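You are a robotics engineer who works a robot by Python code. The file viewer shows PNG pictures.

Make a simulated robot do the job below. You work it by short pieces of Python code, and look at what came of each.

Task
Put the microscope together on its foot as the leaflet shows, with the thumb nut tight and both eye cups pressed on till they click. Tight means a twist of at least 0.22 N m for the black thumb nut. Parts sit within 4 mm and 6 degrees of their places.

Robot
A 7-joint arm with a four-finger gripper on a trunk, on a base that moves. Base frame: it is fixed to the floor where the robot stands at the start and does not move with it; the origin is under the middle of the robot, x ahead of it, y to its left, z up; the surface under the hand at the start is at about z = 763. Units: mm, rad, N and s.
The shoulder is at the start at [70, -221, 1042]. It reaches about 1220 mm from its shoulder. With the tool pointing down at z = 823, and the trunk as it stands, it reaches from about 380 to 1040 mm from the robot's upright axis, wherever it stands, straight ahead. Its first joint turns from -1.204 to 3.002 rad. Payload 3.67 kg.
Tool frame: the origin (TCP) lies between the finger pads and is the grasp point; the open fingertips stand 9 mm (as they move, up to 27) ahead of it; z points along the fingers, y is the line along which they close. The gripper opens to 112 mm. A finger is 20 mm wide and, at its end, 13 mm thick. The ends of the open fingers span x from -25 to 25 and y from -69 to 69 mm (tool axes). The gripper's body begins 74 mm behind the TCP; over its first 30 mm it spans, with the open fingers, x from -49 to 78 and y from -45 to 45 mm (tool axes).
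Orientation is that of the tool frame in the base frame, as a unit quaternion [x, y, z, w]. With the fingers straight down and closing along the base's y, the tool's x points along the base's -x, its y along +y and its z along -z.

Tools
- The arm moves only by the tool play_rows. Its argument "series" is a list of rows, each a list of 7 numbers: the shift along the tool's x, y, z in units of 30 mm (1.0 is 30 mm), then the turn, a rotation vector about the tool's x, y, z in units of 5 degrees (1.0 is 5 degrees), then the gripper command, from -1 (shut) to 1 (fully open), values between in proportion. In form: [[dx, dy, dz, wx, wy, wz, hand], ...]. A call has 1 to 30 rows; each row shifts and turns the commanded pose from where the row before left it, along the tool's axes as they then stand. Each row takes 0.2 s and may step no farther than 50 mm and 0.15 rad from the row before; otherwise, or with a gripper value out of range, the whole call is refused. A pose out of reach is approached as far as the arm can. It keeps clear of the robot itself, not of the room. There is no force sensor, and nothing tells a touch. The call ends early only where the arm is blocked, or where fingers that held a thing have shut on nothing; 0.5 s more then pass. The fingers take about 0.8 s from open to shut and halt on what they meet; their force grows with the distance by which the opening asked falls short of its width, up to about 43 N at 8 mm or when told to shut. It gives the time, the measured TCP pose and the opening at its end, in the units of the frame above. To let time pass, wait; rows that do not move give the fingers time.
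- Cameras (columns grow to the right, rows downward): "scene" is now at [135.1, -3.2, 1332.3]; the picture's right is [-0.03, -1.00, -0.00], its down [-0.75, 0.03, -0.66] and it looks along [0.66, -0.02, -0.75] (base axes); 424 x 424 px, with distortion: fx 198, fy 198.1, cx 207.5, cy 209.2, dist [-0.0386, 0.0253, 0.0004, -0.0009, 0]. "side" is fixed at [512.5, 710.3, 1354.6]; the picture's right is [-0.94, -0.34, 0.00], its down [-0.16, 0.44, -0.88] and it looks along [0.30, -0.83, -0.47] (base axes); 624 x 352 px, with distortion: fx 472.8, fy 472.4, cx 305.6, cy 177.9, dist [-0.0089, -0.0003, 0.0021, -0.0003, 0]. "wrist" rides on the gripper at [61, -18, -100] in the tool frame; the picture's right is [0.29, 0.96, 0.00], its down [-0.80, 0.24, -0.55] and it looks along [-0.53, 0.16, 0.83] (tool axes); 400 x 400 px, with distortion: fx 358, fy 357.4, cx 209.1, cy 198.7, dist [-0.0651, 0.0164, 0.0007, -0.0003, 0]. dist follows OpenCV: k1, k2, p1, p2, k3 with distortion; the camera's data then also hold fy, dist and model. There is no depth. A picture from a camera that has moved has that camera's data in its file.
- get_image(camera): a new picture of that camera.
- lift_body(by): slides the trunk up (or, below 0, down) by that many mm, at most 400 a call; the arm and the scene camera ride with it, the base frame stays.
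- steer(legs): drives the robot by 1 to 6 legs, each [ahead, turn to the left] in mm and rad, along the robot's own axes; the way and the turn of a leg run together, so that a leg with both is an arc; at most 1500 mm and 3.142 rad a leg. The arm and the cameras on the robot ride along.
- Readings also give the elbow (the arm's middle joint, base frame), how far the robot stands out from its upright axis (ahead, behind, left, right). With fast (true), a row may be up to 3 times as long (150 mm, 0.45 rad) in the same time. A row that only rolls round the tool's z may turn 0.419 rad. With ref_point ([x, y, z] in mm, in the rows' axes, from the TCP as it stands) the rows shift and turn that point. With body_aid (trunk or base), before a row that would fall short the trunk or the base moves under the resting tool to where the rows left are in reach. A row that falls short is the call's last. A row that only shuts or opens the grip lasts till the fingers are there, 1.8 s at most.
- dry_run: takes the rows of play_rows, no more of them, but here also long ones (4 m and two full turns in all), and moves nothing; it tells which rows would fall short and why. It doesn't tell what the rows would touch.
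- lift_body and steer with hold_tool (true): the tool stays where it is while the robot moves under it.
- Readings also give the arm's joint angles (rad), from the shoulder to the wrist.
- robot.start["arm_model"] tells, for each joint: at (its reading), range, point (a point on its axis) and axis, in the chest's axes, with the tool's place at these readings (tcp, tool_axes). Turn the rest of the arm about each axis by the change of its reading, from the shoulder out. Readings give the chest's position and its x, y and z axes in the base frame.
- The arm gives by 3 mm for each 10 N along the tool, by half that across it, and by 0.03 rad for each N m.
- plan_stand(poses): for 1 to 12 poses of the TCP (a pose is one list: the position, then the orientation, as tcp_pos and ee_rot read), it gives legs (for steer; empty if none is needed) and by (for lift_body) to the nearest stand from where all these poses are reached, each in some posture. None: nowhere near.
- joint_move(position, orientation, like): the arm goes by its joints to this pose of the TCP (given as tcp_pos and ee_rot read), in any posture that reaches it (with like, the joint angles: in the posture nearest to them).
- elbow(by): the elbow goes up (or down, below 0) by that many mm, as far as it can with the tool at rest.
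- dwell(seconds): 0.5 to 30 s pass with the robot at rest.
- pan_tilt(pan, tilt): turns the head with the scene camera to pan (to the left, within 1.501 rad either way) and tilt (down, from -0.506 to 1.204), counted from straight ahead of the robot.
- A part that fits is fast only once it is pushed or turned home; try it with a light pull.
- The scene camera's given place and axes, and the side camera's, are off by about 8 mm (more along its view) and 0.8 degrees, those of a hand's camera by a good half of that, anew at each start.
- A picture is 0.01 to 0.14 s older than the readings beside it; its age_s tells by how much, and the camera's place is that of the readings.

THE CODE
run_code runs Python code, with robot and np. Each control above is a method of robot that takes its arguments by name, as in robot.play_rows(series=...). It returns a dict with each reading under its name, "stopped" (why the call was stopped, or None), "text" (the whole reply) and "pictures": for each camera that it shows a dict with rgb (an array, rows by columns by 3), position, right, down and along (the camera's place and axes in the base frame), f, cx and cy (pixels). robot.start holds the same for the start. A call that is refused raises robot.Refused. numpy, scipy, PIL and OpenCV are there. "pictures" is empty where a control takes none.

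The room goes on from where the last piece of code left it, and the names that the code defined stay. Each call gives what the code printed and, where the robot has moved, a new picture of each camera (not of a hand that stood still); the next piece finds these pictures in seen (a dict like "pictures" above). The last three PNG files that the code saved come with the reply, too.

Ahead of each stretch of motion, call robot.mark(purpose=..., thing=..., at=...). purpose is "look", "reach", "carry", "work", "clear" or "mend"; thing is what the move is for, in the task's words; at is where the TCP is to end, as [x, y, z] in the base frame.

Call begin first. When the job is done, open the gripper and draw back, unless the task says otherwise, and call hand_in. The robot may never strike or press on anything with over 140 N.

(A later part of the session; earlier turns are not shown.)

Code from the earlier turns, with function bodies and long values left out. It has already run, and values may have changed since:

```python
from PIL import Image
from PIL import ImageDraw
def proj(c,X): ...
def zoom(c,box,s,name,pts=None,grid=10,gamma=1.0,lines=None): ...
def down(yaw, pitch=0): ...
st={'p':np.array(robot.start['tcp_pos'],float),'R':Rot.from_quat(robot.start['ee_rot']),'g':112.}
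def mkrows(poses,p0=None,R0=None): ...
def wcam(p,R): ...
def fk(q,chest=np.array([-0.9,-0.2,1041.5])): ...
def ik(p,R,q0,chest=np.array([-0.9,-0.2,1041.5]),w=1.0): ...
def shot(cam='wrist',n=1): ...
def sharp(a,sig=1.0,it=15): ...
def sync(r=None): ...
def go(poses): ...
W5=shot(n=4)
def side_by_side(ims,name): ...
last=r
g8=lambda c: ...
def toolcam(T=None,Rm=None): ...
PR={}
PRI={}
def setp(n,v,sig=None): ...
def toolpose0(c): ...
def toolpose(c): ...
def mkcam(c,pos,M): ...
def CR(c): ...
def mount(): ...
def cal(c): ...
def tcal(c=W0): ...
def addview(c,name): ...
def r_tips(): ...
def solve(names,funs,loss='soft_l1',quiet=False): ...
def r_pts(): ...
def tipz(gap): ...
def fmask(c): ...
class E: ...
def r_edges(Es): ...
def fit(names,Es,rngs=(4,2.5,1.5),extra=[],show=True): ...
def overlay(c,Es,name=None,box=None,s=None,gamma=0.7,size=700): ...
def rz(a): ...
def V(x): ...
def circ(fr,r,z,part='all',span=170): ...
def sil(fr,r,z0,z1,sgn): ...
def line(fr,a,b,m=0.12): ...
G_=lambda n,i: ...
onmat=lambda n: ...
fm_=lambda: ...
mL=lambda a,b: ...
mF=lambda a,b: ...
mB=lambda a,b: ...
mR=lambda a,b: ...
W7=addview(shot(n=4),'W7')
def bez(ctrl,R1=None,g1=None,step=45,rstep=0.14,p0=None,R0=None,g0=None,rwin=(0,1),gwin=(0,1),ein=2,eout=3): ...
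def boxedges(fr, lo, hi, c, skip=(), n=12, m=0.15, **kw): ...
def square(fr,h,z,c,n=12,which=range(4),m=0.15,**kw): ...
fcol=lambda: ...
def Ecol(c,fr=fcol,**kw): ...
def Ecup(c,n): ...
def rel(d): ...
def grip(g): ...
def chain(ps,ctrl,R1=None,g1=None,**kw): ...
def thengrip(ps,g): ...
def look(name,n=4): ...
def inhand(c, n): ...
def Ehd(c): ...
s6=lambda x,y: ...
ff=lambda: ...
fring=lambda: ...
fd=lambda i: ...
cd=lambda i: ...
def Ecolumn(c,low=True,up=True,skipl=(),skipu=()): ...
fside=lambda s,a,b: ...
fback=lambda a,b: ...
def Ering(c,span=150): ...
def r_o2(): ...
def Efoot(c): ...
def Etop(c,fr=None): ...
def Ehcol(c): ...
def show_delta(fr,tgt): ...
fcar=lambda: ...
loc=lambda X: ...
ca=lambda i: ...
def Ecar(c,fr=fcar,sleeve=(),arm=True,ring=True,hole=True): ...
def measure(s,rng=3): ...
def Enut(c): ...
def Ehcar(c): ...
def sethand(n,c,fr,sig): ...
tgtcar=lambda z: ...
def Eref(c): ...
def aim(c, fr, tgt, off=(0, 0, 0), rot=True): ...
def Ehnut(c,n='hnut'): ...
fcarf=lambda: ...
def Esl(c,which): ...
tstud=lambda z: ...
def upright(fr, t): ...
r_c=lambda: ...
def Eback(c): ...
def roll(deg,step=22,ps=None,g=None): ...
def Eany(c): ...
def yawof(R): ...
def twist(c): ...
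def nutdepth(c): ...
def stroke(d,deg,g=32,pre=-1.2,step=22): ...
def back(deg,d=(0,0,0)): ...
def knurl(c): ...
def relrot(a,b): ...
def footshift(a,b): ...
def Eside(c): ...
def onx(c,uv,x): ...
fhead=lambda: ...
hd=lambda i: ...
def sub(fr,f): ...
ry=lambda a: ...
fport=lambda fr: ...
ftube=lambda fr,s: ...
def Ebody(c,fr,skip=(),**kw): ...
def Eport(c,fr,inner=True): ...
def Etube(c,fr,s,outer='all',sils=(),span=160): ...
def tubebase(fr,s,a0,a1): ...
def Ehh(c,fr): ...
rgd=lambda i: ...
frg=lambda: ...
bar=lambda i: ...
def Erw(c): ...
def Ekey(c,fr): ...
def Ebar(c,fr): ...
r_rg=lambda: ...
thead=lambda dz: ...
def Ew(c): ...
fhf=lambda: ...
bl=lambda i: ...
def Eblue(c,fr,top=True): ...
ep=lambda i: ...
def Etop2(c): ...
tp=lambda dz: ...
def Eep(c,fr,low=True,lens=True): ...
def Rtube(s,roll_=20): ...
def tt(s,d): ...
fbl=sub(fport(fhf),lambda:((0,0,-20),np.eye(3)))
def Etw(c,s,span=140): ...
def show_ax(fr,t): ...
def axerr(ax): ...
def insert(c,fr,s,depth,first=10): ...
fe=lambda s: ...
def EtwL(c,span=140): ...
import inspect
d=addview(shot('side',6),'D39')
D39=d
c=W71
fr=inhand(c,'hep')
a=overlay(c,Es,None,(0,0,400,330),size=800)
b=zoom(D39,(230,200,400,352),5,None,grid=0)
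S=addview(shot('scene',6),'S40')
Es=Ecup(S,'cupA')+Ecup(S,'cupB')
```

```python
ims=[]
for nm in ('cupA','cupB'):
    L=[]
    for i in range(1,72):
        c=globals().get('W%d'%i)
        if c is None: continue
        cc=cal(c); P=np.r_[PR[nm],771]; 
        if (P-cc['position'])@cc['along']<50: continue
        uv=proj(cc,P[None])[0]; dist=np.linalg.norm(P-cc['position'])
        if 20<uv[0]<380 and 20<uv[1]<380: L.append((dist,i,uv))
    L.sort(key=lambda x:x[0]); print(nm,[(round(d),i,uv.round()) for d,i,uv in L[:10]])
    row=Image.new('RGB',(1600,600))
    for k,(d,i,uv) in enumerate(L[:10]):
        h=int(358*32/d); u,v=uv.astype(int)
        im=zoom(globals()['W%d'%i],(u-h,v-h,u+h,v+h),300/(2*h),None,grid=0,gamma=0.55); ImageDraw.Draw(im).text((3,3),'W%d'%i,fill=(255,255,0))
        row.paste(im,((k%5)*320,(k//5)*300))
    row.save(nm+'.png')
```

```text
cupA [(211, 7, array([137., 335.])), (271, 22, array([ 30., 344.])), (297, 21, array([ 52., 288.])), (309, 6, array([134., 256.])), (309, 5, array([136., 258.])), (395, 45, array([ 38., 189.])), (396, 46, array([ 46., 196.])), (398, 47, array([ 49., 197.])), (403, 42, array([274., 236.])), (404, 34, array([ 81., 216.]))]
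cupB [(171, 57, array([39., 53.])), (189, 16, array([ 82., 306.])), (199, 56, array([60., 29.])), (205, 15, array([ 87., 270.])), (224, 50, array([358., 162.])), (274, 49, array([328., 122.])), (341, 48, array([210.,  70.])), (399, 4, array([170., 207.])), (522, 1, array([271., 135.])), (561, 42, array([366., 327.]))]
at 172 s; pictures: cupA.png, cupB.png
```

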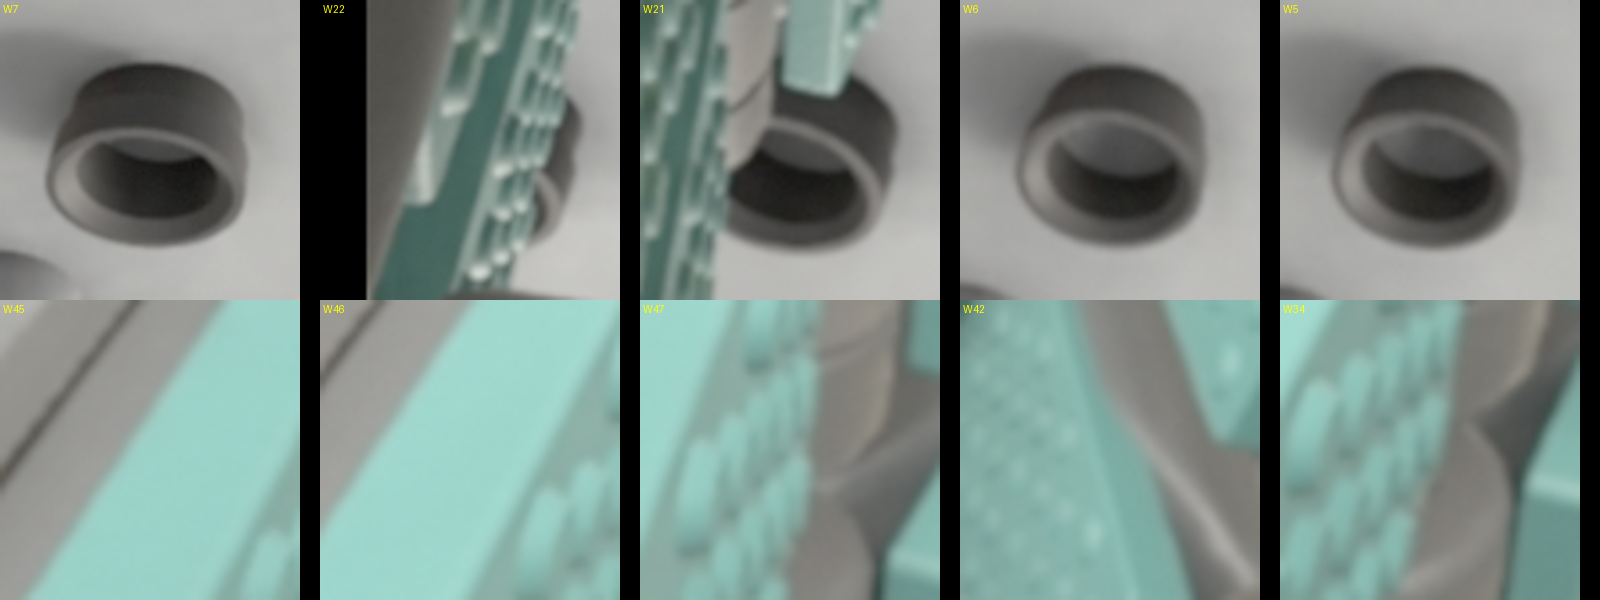

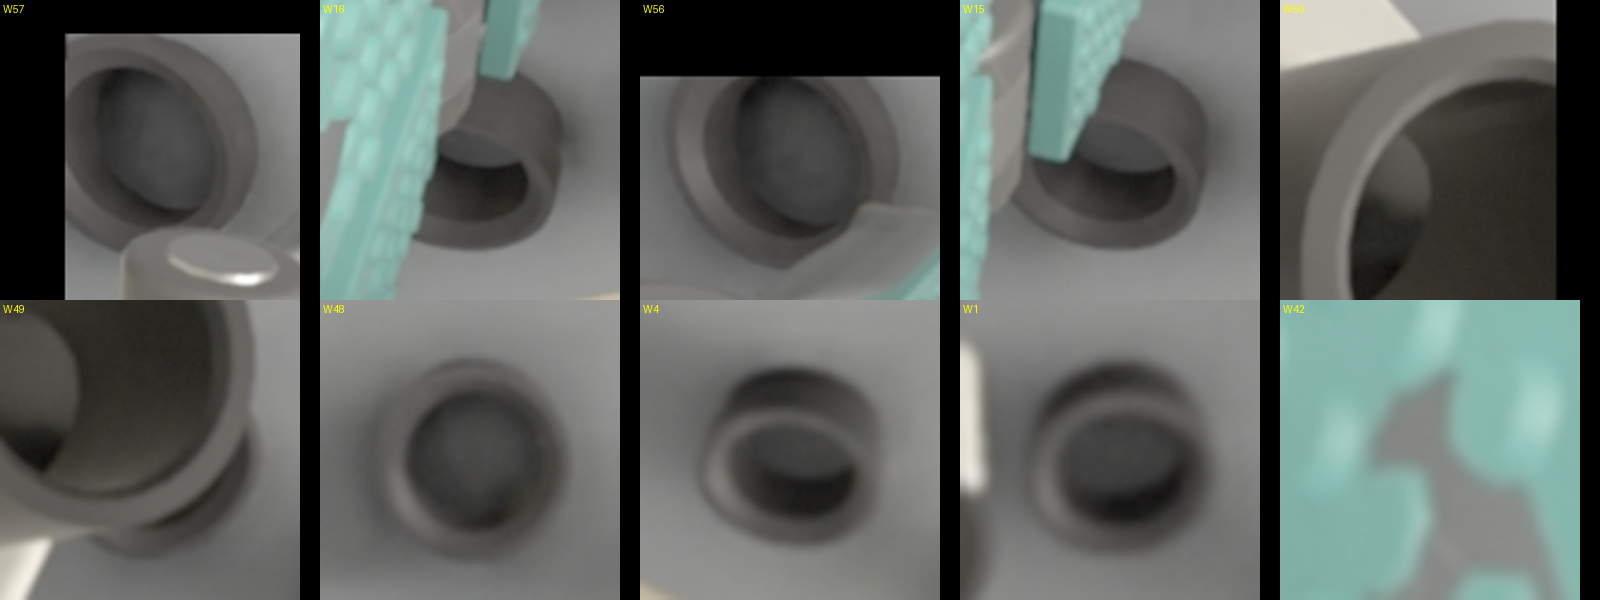

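```python
def handpts(g,extra=None):
    tz=tipz(g); P=[[x,sg*y,z] for x in (-25,-5,5,25) for sg in (1,-1) for y,z in ((g/2,tz),(g/2+13,tz),(g/2,tz-15),(g/2+18,tz-20),(g/2+22,tz-40))]
    P+=[[x,y,-74] for x in (-49,0,78) for y in (-45,0,45)]
    return np.array(P+(extra or []),float)
def cyld(P,o,a,r,z0,z1):
    d=P-o; z=d@a; rr=np.linalg.norm(d-z[:,None]*a,axis=1); dr=rr-r; dz=np.maximum(z0-z,z-z1)
    return np.where((dr>0)|(dz>0),np.hypot(np.maximum(dr,0),np.maximum(dz,0)),np.maximum(dr,dz)).min()
def clearance(ps,extra=None,top=(27,27)):
    for p,R,g in ps:
        P=p+R.apply(handpts(g,extra))
        print(p.round(0),round(g),[round(cyld(P,tt(s,0)[0],tt(s,0)[1][:,2],16 if t<30 else 19,-20,t)) for s,t in zip((1,-1),top)],round(cyld(P,fbl()[0],np.array([0,0,1.]),19,0,66)),'head',round(cyld(P,np.array([645,265,0.]),np.array([0,0,1.]),70,760,985)),'minz',round(P[:,2].min()))
ax=tt(-1,0)[1][:,2]
zg=PR['matz'][0]+tipz(35)+2.0
pA=np.r_[PR['cupA'],zg]
ps=chain(grip(40),[st['p']+ax*36],step=18,ein=1,eout=0)
ps=chain(ps,[ps[-1][0]+ax*45,[565,170,1090],[695,35.5,990],pA+[0,0,32]],down(-13.5),56,rwin=(0.15,0.85),gwin=(0.3,0.8))
clearance(ps); print(len(ps),robot.dry_run(series=mkrows(ps))['text'][:400])
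```

```text
[ 619.  307. 1020.] 40 [9, 2] 9 head -4 minz 981
[ 616.  308. 1026.] 40 [10, 2] 12 head 2 minz 987
[ 609.  309. 1039.] 40 [13, 3] 20 head 15 minz 1000
[ 602.  311. 1051.] 40 [18, 12] 27 head 27 minz 1012
[ 595.  307. 1063.] 40 [27, 23] 35 head 39 minz 1024
[ 589.  280. 1072.] 40 [32, 30] 34 head 48 minz 1032
[ 593.  236. 1068.] 40 [21, 28] 24 head 47 minz 1030
[ 604.  195. 1056.] 40 [1, 57] 32 head 39 minz 1019
[ 618.  158. 1037.] 43 [26, 85] 53 head 22 minz 1002
[ 634.  124. 1013.] 46 [53, 112] 73 head 30 minz 980
[651.  95. 985.] 49 [67, 129] 96 head 48 minz 954
[667.  71. 952.] 53 [87, 151] 117 head 71 minz 923
[681.  52. 914.] 56 [105, 169] 133 head 82 minz 888
[691.  40. 873.] 56 [123, 185] 146 head 94 minz 848
[694.  36. 844.] 56 [137, 195] 155 head 97 minz 819
[695.  36. 829.] 56 [145, 201] 162 head 98 minz 804
[695.  36. 823.] 56 [148, 203] 164 head 98 minz 798
17 every row is in reach
at 172 s; pictures: scene, wrist, side
```

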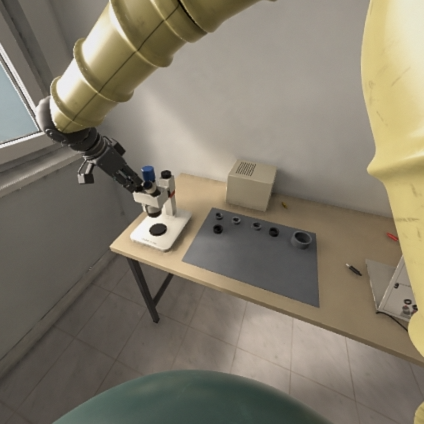

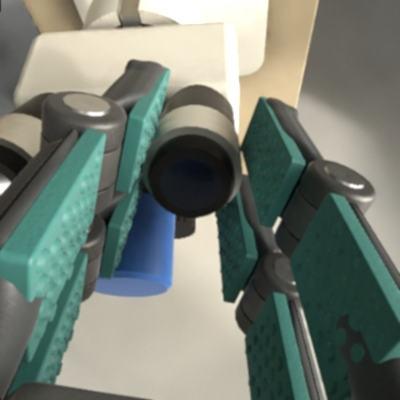

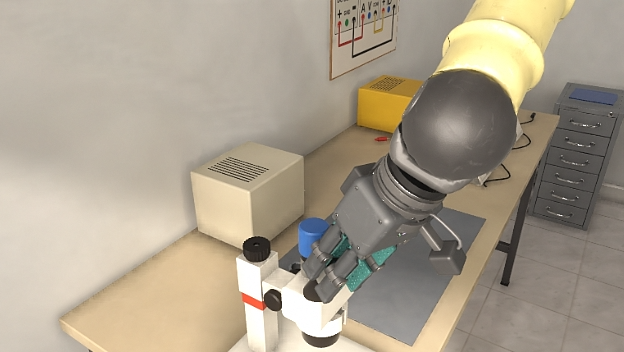

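```python
p1=chain(grip(40),[st['p']+ax*40],step=18,ein=1,eout=0)
p2=chain(p1,[p1[-1][0]+ax*60,[545,90,1125],[695,35.5,990],pA+[0,0,32]],down(-13.5),56,rwin=(0.2,0.85),gwin=(0.4,0.85))[len(p1):]
clearance(p2)
```

```text
[ 593.  308. 1067.] 40 [31, 28] 38 head 44 minz 1028
[ 584.  285. 1082.] 40 [44, 41] 46 head 59 minz 1042
[ 581.  242. 1088.] 40 [44, 46] 47 head 67 minz 1049
[ 586.  199. 1084.] 40 [34, 66] 52 head 67 minz 1046
[ 596.  159. 1071.] 40 [36, 96] 69 head 56 minz 1034
[ 611.  123. 1050.] 42 [61, 122] 88 head 51 minz 1015
[ 629.   94. 1023.] 45 [84, 144] 104 head 62 minz 990
[647.  71. 991.] 48 [93, 154] 120 head 74 minz 960
[665.  54. 954.] 51 [104, 168] 134 head 88 minz 925
[680.  44. 914.] 55 [114, 178] 142 head 91 minz 888
[690.  38. 872.] 56 [126, 187] 148 head 97 minz 847
[694.  36. 844.] 56 [137, 195] 156 head 98 minz 819
[695.  36. 829.] 56 [145, 201] 162 head 98 minz 804
[695.  36. 823.] 56 [148, 203] 164 head 98 minz 798
at 172 s; pictures: none, as the robot has not moved
```

```python
robot.mark(purpose='clear',thing='second eyepiece',at=[float(v) for v in p1[-1][0]])
go(p1); look('W72')
robot.mark(purpose='reach',thing='first eye cup',at=[float(v) for v in pA])
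go(p2); c=look('W73'); D40=addview(shot('side',6),'D40')
Es=Ecup(c,'cupA'); overlay(c,Es,'o.png',(100,20,300,220))
a=overlay(W72,EtwL(W72)[1:]+Eep(W72,fe(-1)),None,(0,0,400,330),size=800); b=zoom(D40,(230,200,400,352),5,None,grid=0)
side_by_side([a,b],'o2.png')
```

```text
t 173.5 tcp [598.5, 310.4, 1055.5] err [-1.168 -1.169  0.597] rot err [0.194 0.015 0.187] gap 39.7 stopped None
joints [2.543, -0.222, 1.101, 1.634, -1.052, -1.176, 2.154] chest [-0.0, 0.1, 1041.1]
W72 est-cmd [-1.178 -0.412  0.047] elbow [361.3, -74.8, 1445.5]
t 176.9 tcp [695.3, 34.6, 822.6] err [ 0.435 -0.909 -0.693] rot err [ 0.442 -0.168  0.174] gap 54.3 stopped None
joints [2.093, 0.304, 0.918, 1.812, -1.131, -1.03, 1.45] chest [0.3, -0.3, 1041.5]
W73 est-cmd [ 0.195 -0.471 -1.867] elbow [519.8, -351.3, 1274.2]
at 177 s; pictures: scene, wrist, side, o.png, o2.png
```

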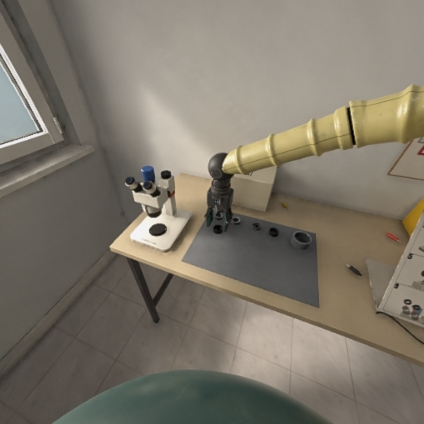

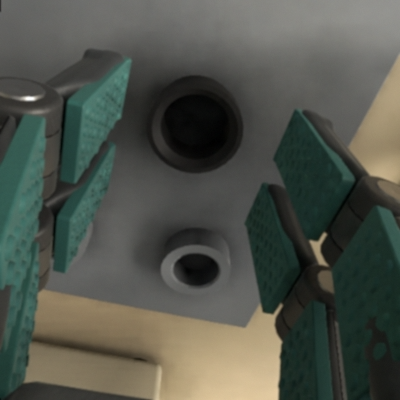

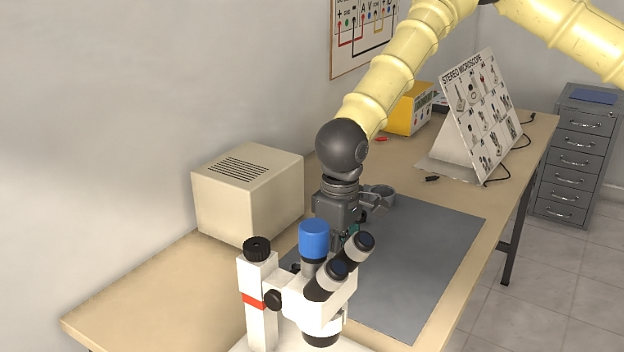

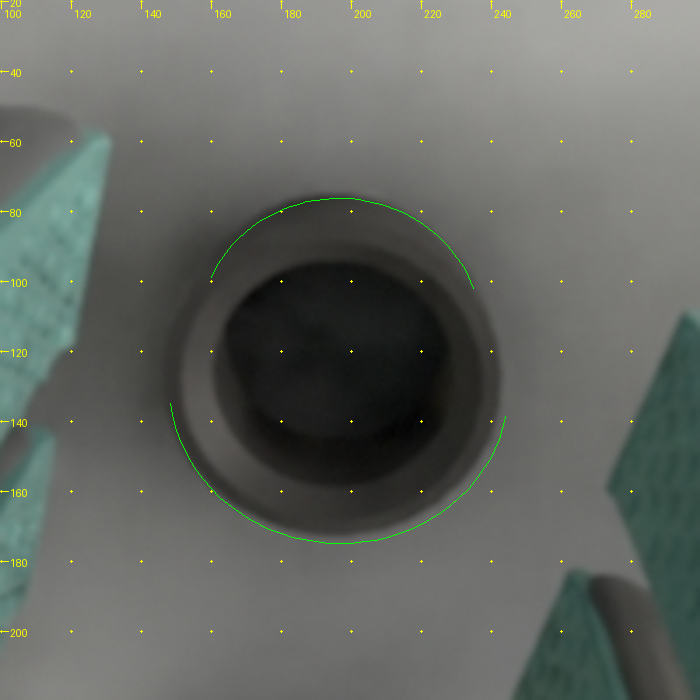

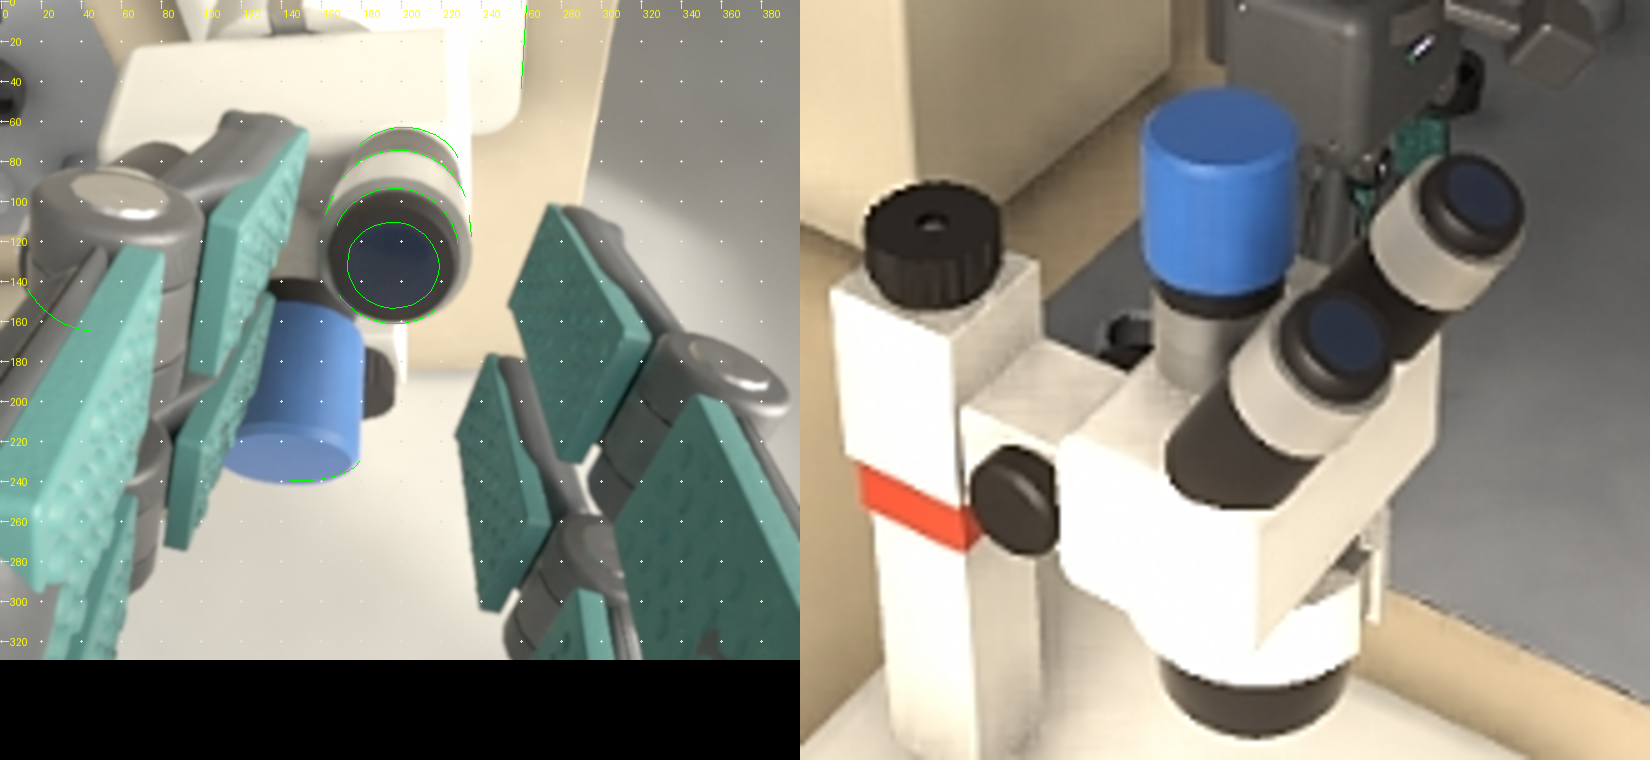

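```python
setp('cupi',[13.3,12.,13.3,0.5],[1,4,1,1])
def Ecp(c,fr,inner=True,bot=True):
    out=[E(c,circ(fr,G_('cupd',0),G_('cupd',1),'far',170),20,minmag=1.5)]
    if bot: out+=[E(c,circ(fr,G_('cupd',2),0,'near',110),16,minmag=1.5)]
    if inner: out+=[E(c,circ(fr,G_('cupi',0),G_('cupi',1),'far',220),20,minmag=1.0)]
    return out
Es=Ecp(W73,onmat('cupA'))+Ecp(W7,onmat('cupA'))+Ecp(W5,onmat('cupA'))
fit(['cupA','cupd','cupi','v_W73','v_W7','v_W5'],Es,(4,3,2,1.5))
side_by_side([overlay(c_,Es,None,None,gamma=0.5,size=520) for c_ in (W73,W7,W5)],'o.png')
p,R=toolpose(W73); print('cup in tool',R.inv().apply(onmat('cupA')()[0]-p), 'tool z',R.apply([0,0,1]))
```

```text
n 166 rms 0.3
  cupA [693.839  35.177] +- [0.49 0.4 ]
  cupd [18.978 16.995 17.612] +- [0.13 0.31 0.2 ]
  cupi [13.759 14.097 13.3    0.5  ] +- [0.08 0.29 1.   1.  ]
  v_W73 [-0.367  0.388 -0.17   0.006  0.012 -0.   ] +- [0.44 0.4  0.48 0.12 0.12 0.12]
  v_W7 [ 0.439 -0.338  0.392  0.003 -0.031 -0.038] +- [0.46 0.41 0.42 0.12 0.11 0.11]
  v_W5 [-0.072 -0.049 -0.094 -0.007  0.018 -0.003] +- [0.48 0.44 0.5  0.11 0.1  0.11]
cup in tool [ 0.785 -0.843 58.8  ] tool z [ 0.002  0.007 -1.   ]
at 177 s; pictures: o.png
```

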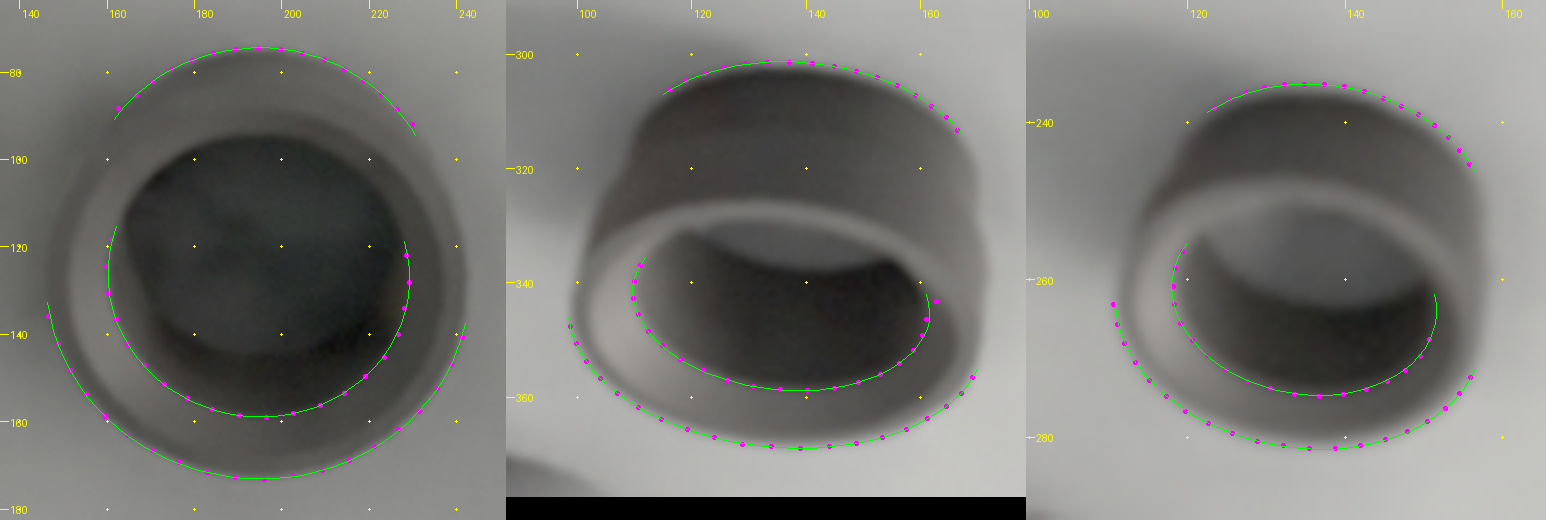

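```python
go(thengrip(bez([rel([0.9,-0.75,29.8])],g1=48,step=16,ein=0,eout=2),26))
c=look('W74')
p,R=toolpose(W73); setp('hcA',[0,0,29,0,0,0],[2,2,1,.001,2,2])
Es=Ecp(c,inhand(c,'hcA')); fit(['hcA'],Es,(5,3,2,1.5)); overlay(c,Es,'o.png',(100,60,300,260),gamma=0.5)
```

```text
t 178.5 tcp [694.0, 35.4, 791.9] err [ 0.185  0.41  -1.593] rot err [ 0.114 -0.013  0.288] gap 36.1 stopped None
joints [2.065, 0.29, 0.897, 1.812, -1.161, -0.998, 1.466] chest [0.4, -0.4, 1041.5]
W74 est-cmd [ 0.188  0.412 -1.524] elbow [527.8, -342.9, 1261.4]
n 48 rms 0.24
  hcA [ 0.341 -0.085 30.148  0.    -0.512  0.383] +- [0.15 0.12 0.19 0.   0.75 1.24]
at 179 s; pictures: scene, wrist, side, o.png
```

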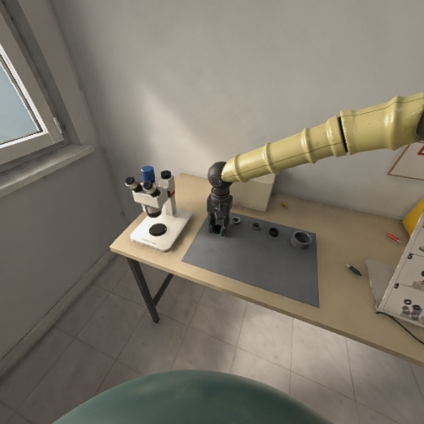

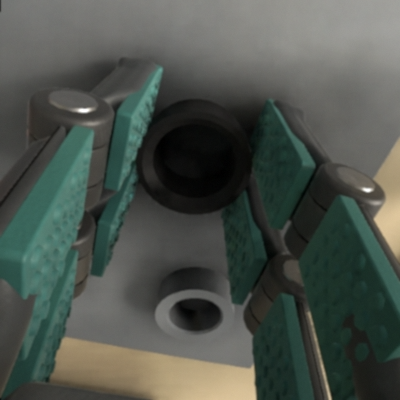

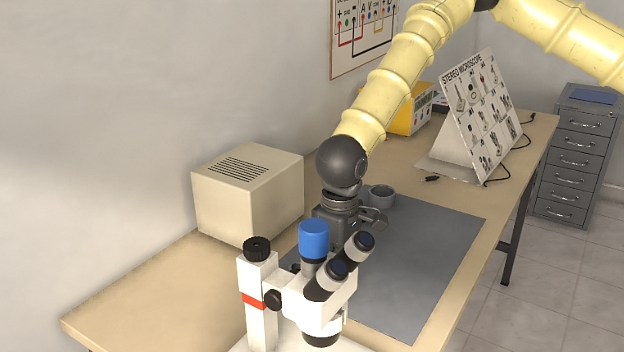

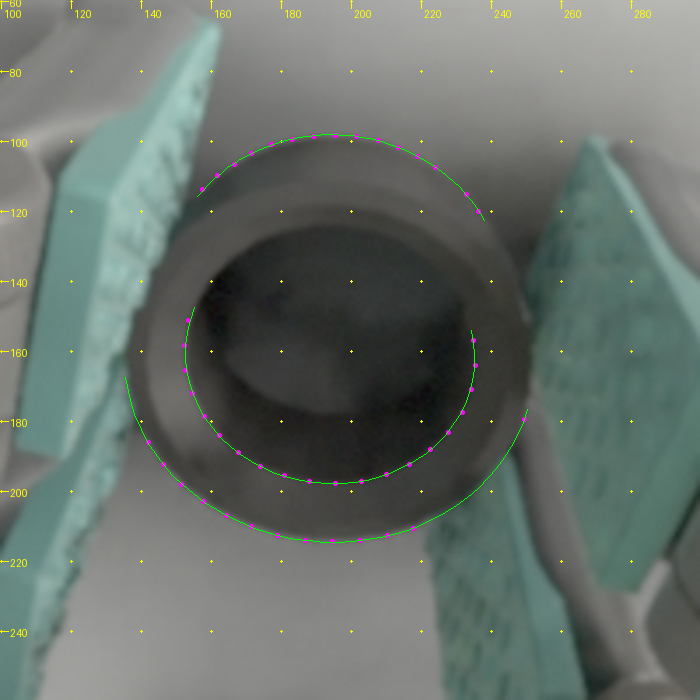

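```python
def cuppts(h=30): return [[19*np.cos(a),19*np.sin(a),h] for a in np.linspace(0,2*np.pi,12,endpoint=False)]
ax=tt(1,0)[1][:,2]; R1=Rtube(1)
pT=tt(1,27+14)[0]-R1.apply(PR['hcA'][:3])
ps=bez([st['p']+[0,0,170],[560,70,1100],pT+ax*70+[0,-10,0],pT],R1,rwin=(0.15,0.85))
clearance(ps,cuppts()); print(len(ps),robot.dry_run(series=mkrows(ps))['text'][:400])
```

```text
[693.  35. 807.] 26 [157, 210] 172 head 99 minz 777
[691.  36. 835.] 26 [141, 198] 160 head 98 minz 805
[683.  39. 875.] 26 [124, 187] 150 head 97 minz 845
[671.  45. 914.] 26 [118, 183] 150 head 97 minz 883
[656.  55. 951.] 26 [116, 180] 139 head 99 minz 919
[639.  69. 986.] 26 [114, 174] 129 head 91 minz 953
[ 620.   87. 1018.] 26 [102, 165] 121 head 82 minz 983
[ 602.  112. 1046.] 26 [86, 147] 105 head 72 minz 1009
[ 585.  142. 1068.] 26 [66, 125] 87 head 69 minz 1030
[ 572.  178. 1083.] 26 [47, 98] 69 head 70 minz 1044
[ 567.  219. 1084.] 26 [42, 68] 56 head 64 minz 1045
[ 573.  242. 1072.] 26 [32, 44] 44 head 50 minz 1033
[ 579.  248. 1061.] 26 [19, 30] 34 head 37 minz 1021
[ 581.  248. 1056.] 26 [14, 25] 30 head 32 minz 1017
14 every row is in reach
at 179 s; pictures: scene, wrist, side
```

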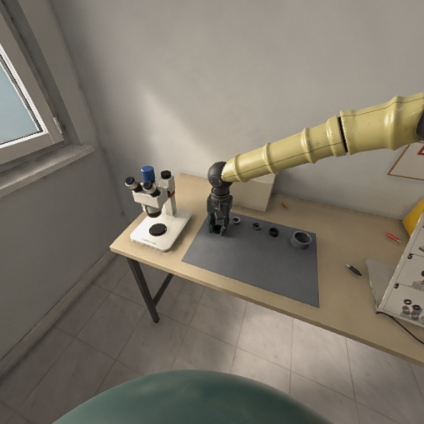

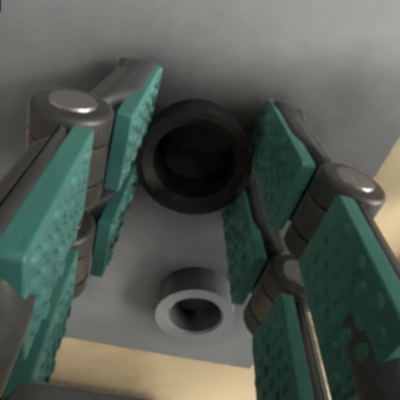

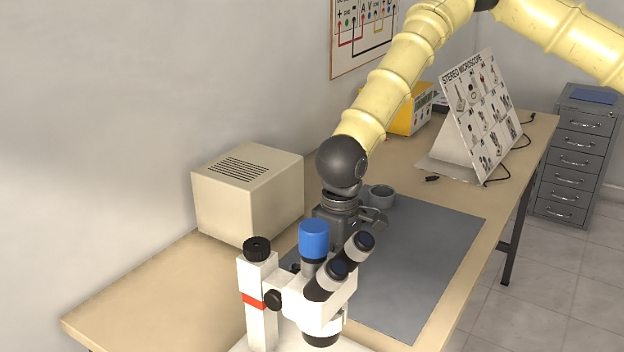

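```python
robot.mark(purpose='carry',thing='first eye cup',at=[float(v) for v in tt(1,27)[0]-R1.apply(PR['hcA'][:3])])
go(ps); c=look('W75'); D41=addview(shot('side',6),'D41')
PR['eR']=np.array([0,0,-20.6]); print(PRI.get('eR'),PR['eL'])
Es=Ecp(c,inhand(c,'hcA'))+Eep(c,fe(1),lens=False)+Etw(c,1)[1:]
a=overlay(c,Es,None,(60,0,360,300),gamma=0.5,size=800); b=overlay(D41,Eep(D41,fe(1))+Eep(D41,fe(-1))+Ecp(D41,inhand(c,'hcA')),None,(300,180,420,300),size=800)
side_by_side([a,b],'o.png')
```

```text
t 181.8 tcp [582.5, 249.2, 1056.4] err [1.083 1.18  0.082] rot err [0.246 0.238 0.183] gap 36.1 stopped None
joints [2.499, -0.061, 1.164, 1.819, -1.203, -1.194, 1.559] chest [-0.6, -0.0, 1042.6]
W75 est-cmd [ 1.314  1.067 -0.475] elbow [392.3, -155.3, 1448.9]
(array([  0. ,   0. , -20.6]), array([0.4, 0.4, 3. ])) [  0.    0.  -20.6]
at 182 s; pictures: scene, wrist, side, o.png
```

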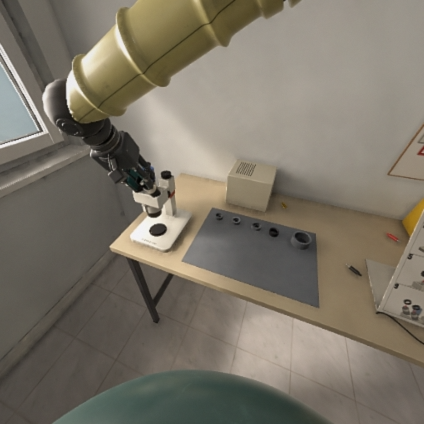

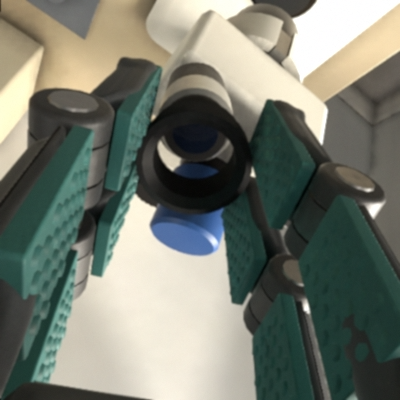

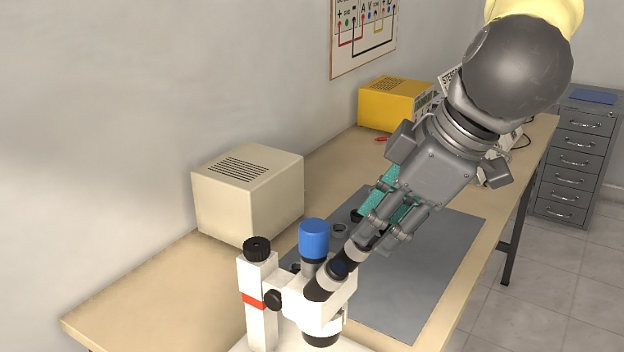

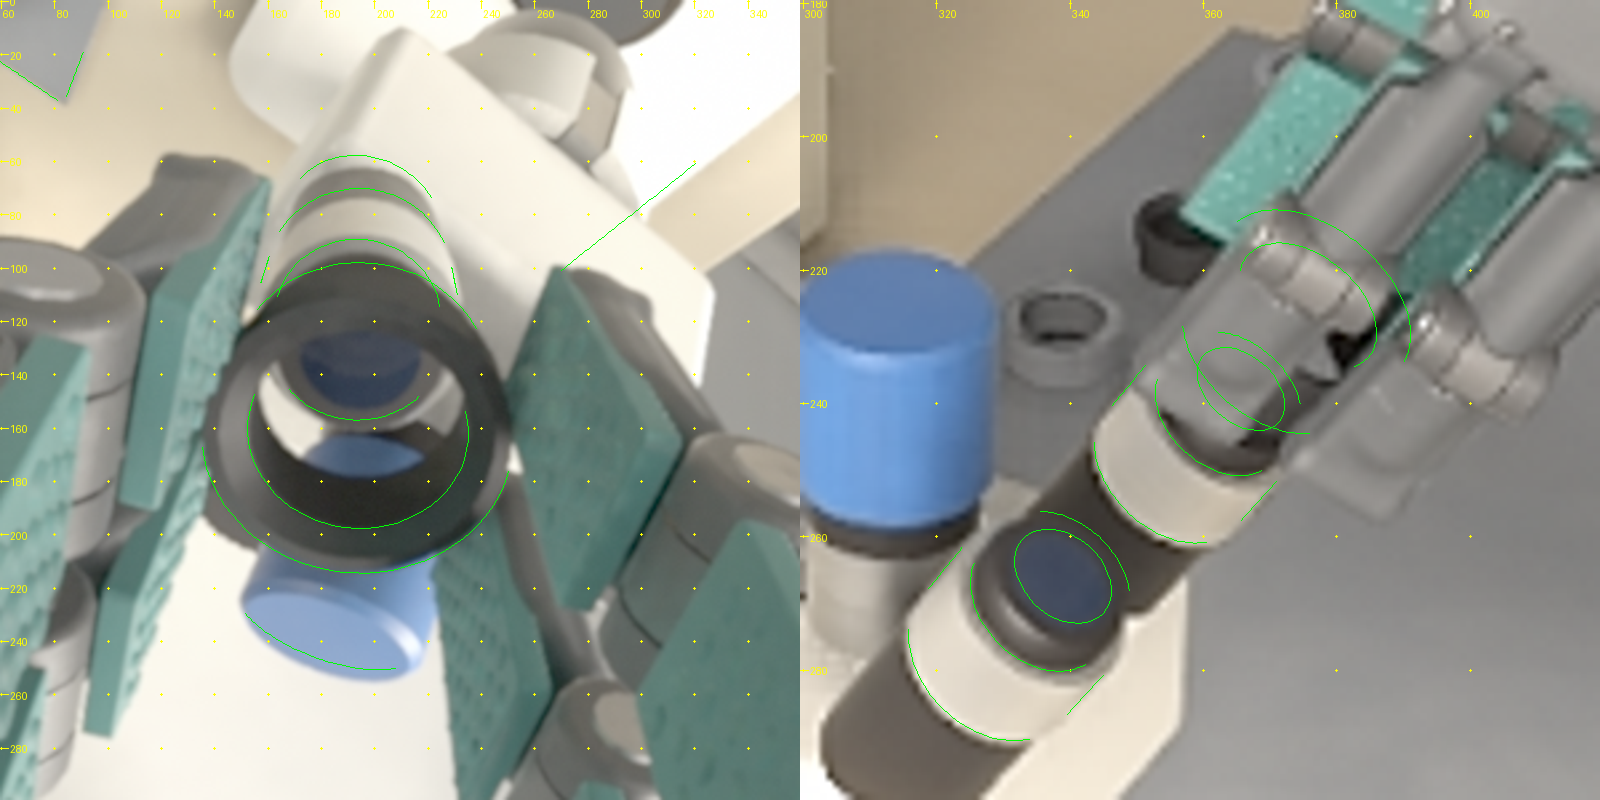

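```python
def Eep2(c,s,far=True):
    fr=fe(s)
    out=[E(c,circ(fr,G_('epd',0),G_('epd',1),'near',110),16,minmag=3),E(c,circ(fr,G_('epd',0),G_('epd',2),'near',90),12,minmag=2,sig=1.2)]
    out+=[E(c,sil(fr,G_('epd',0),lambda:ep(1)+3,lambda:ep(2)-6,k),4,minmag=3) for k in (1,-1)]
    if far: out+=[E(c,circ(fr,G_('epd',5),G_('epd',6),'far',140),14,sig=0.8),E(c,circ(fr,G_('epd',3),G_('epd',4),'far',70),10,minmag=3)]
    return out
c=W75
PRI['v_W75']=(np.zeros(6),np.array([1.5,1.5,1.5,.15,.15,.15])); PR['v_W75']=np.array([-0.8,0,-1.5,0,0,0.])
Ee=Eep2(c,1); Er=Etw(c,1)[1:5]; Ec=Ecp(c,inhand(c,'hcA'))
fit(['v_W75','eR'],Ee+Er,(3,2,1.5)); fit(['hcA'],Ec,(3,2,1.5))
a=overlay(c,Ee+Er+Ec,None,(110,40,290,270),gamma=0.5,size=900); b=zoom(c,(110,40,290,270),900/230,None,grid=0,gamma=0.45); side_by_side([a,b],'o.png')
top=lambda s:(fe(s)()[0]+fe(s)()[1][:,2]*48,fe(s)()[1])
show_ax(inhand(c,'hcA'),top(1))
```

```text
n 106 rms 0.55
  v_W75 [ 0.041 -1.291 -2.64  -0.183 -0.105 -0.019] +- [0.35 0.27 0.29 0.09 0.09 0.11]
  eR [ -0.087  -0.274 -22.604] +- [0.23 0.23 0.51]
n 42 rms 0.85
  hcA [ 0.436 -0.254 29.853 -0.    -0.104 -0.959] +- [0.17 0.13 0.24 0.   0.8  1.32]
part in target frame [ 0.576  0.268 12.515] axis tilt deg [0.692 0.596]
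at 182 s; pictures: o.png
```

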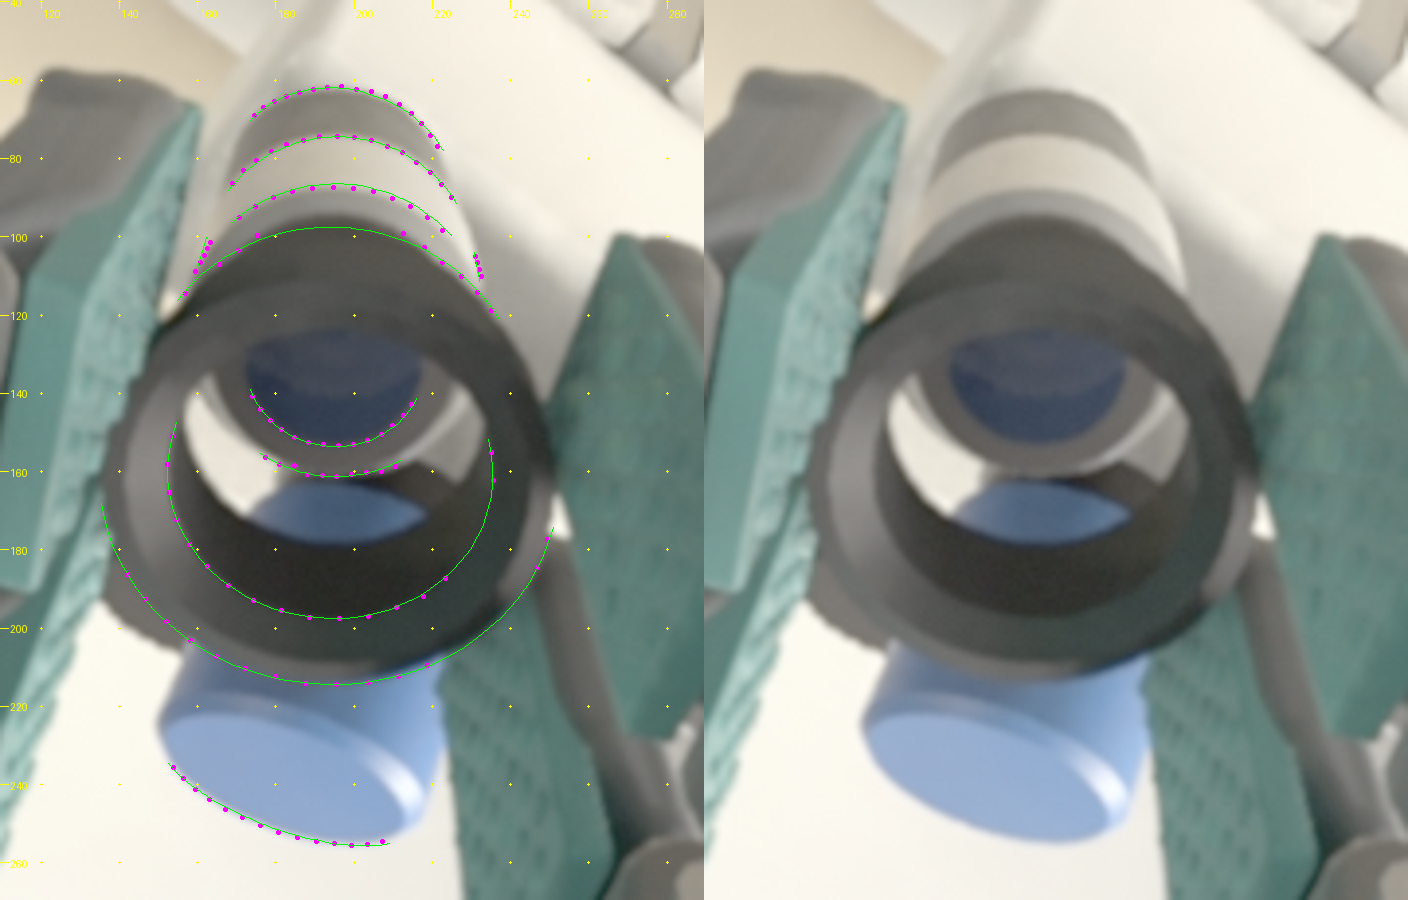

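```python
c=W75
Ec=Ecp(W74,inhand(W74,'hcA'))+Ecp(c,inhand(c,'hcA'),bot=False)+[E(c,circ(inhand(c,'hcA'),G_('cupi',2),G_('cupi',3),'far',150),16,minmag=3)]
fit(['hcA','cupi'],Ec+Ecp(W73,onmat('cupA'))+Ecp(W7,onmat('cupA')),(3,2,1.5))
show_ax(inhand(c,'hcA'),top(1))
PR['eR']=np.array([0,0,-21.]); Ee=Eep2(c,1); Ee.pop(1)
fit(['v_W75'],Ee+Er,(3,2,1.5)); show_ax(inhand(c,'hcA'),top(1))
fit(['v_W75'],Ee,(2,1.5)); show_ax(inhand(c,'hcA'),top(1))
# fingertips in side view
p,R=toolpose(c); P=p+R.apply([[x,y,26.8] for x in (-25,-5,5,25) for y in (18,31)])
zoom(D41,(330,190,420,280),10,'o.png',pts=proj(cal(D41),P),lines=[proj(cal(D41),e.fun(np.linspace(0,1,40),cal(D41))) for e in Eep(D41,fe(1))+Ecp(D41,inhand(c,'hcA'))+[E(D41,circ(inhand(c,'hcA'),17.6,0),10)]],gamma=0.7,grid=0)
```

```text
n 204 rms 0.26
  hcA [ 0.31  -0.137 30.193 -0.    -0.168  0.304] +- [0.13 0.06 0.17 0.   0.4  0.95]
  cupi [13.804 14.026 13.742  0.126] +- [0.05 0.11 0.24 0.63]
part in target frame [ 0.498  0.114 12.176] axis tilt deg [-0.515  0.222]
n 94 rms 0.68
  v_W75 [-0.006 -1.29  -1.887 -0.279  0.077  0.125] +- [0.23 0.09 0.2  0.08 0.07 0.09]
part in target frame [ 0.156 -0.123 11.249] axis tilt deg [-0.67   0.173]
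n 48 rms 0.69
  v_W75 [-0.693 -1.48  -1.265 -0.026 -0.007 -0.013] +- [0.37 0.16 0.26 0.14 0.15 0.15]
part in target frame [ 0.373  0.14  12.098] axis tilt deg [-0.648  0.337]
at 182 s; pictures: o.png
```

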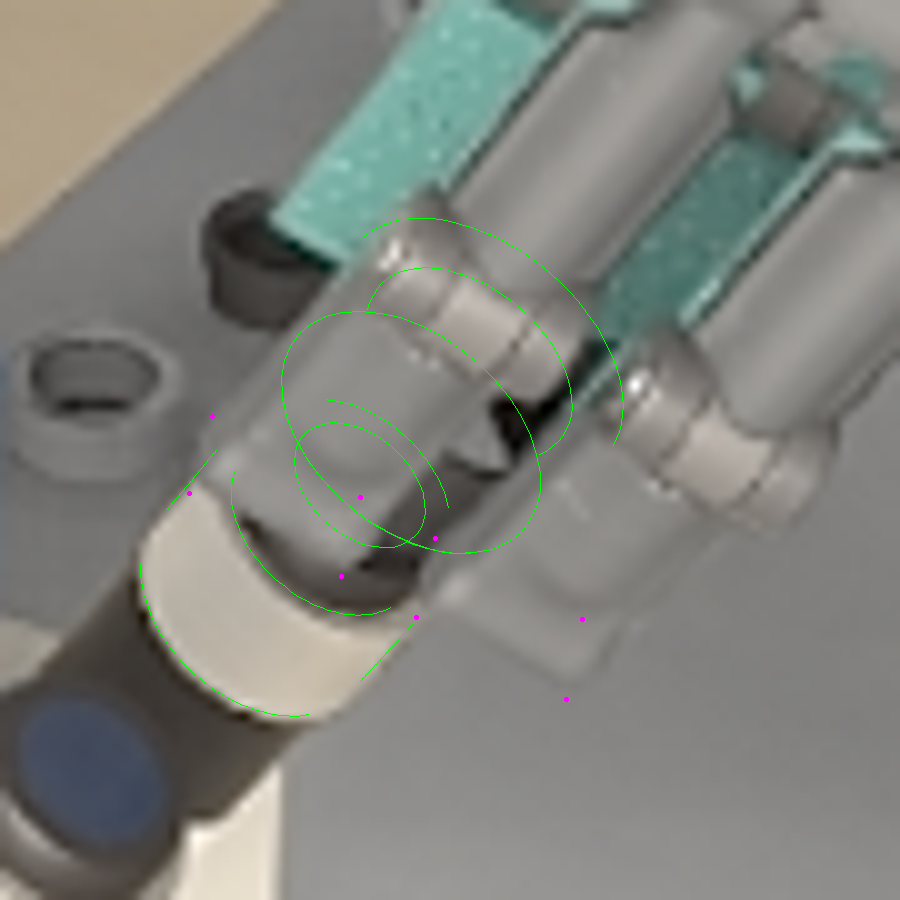

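```python
M=tt(1,0)[1]; ax=M[:,2]; lat=-M[:,:2]@np.array([0.35,0.05]); e0=axerr(ax); pc0=st['p']+lat-ax*12   # commanded pose with the cup's bottom level with the eyepiece top
go(bez([st['p']+lat-ax*3,pc0-ax*4],step=7,ein=0,eout=1)); print('axial err',axerr(ax)-e0)
c=look('W76')
def cupfit(c,s,h,prev):
    n='v_'+c['name']; PRI[n]=(PR['v_'+prev['name']].copy(),np.array([1.,1.,1.,.15,.15,.15])); PR[n]=PR['v_'+prev['name']].copy()
    fr=inhand(c,h); Ee=[Eep2(c,s)[i] for i in (0,4)]; Er=Etw(c,1)[1:5] if s>0 else EtwL(c)[1:4]
    Ec=Ecp(c,fr)
    fit([n],Ee+Er,(3,2,1.5)); fit([h],Ec,(3,2,1.5))
    a=overlay(c,Ee+Er+Ec,None,(110,40,290,290),gamma=0.5,size=900); b=zoom(c,(110,40,290,290),900/250,None,grid=0,gamma=0.45); side_by_side([a,b],'o.png')
    return show_ax(fr,top(s))
PRI['hcA']=(PR['hcA'].copy(),np.array([1,1,2,.001,1,1]))
cupfit(c,1,'hcA',W75)
```

```text
t 182.8 tcp [590.5, 244.9, 1043.3] err [ 1.033 -1.163  0.675] rot err [0.331 0.391 0.307] gap 36.1 stopped None
joints [2.489, -0.065, 1.143, 1.822, -1.216, -1.171, 1.564] chest [-0.6, -0.1, 1042.5]
axial err 0.25502898653222195
W76 est-cmd [ 1.371 -0.662 -0.298] elbow [394.7, -155.3, 1444.1]
n 76 rms 0.62
  v_W76 [-0.295 -0.029 -1.551 -0.37  -0.017  0.039] +- [0.22 0.1  0.21 0.08 0.07 0.1 ]
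n 48 rms 0.26
  hcA [ 0.232 -0.108 30.293 -0.    -0.325  0.395] +- [0.13 0.11 0.19 0.   0.62 0.84]
part in target frame [-0.435  0.334 -4.35 ] axis tilt deg [-0.774  0.19 ]
at 183 s; pictures: scene, wrist, side, o.png
```

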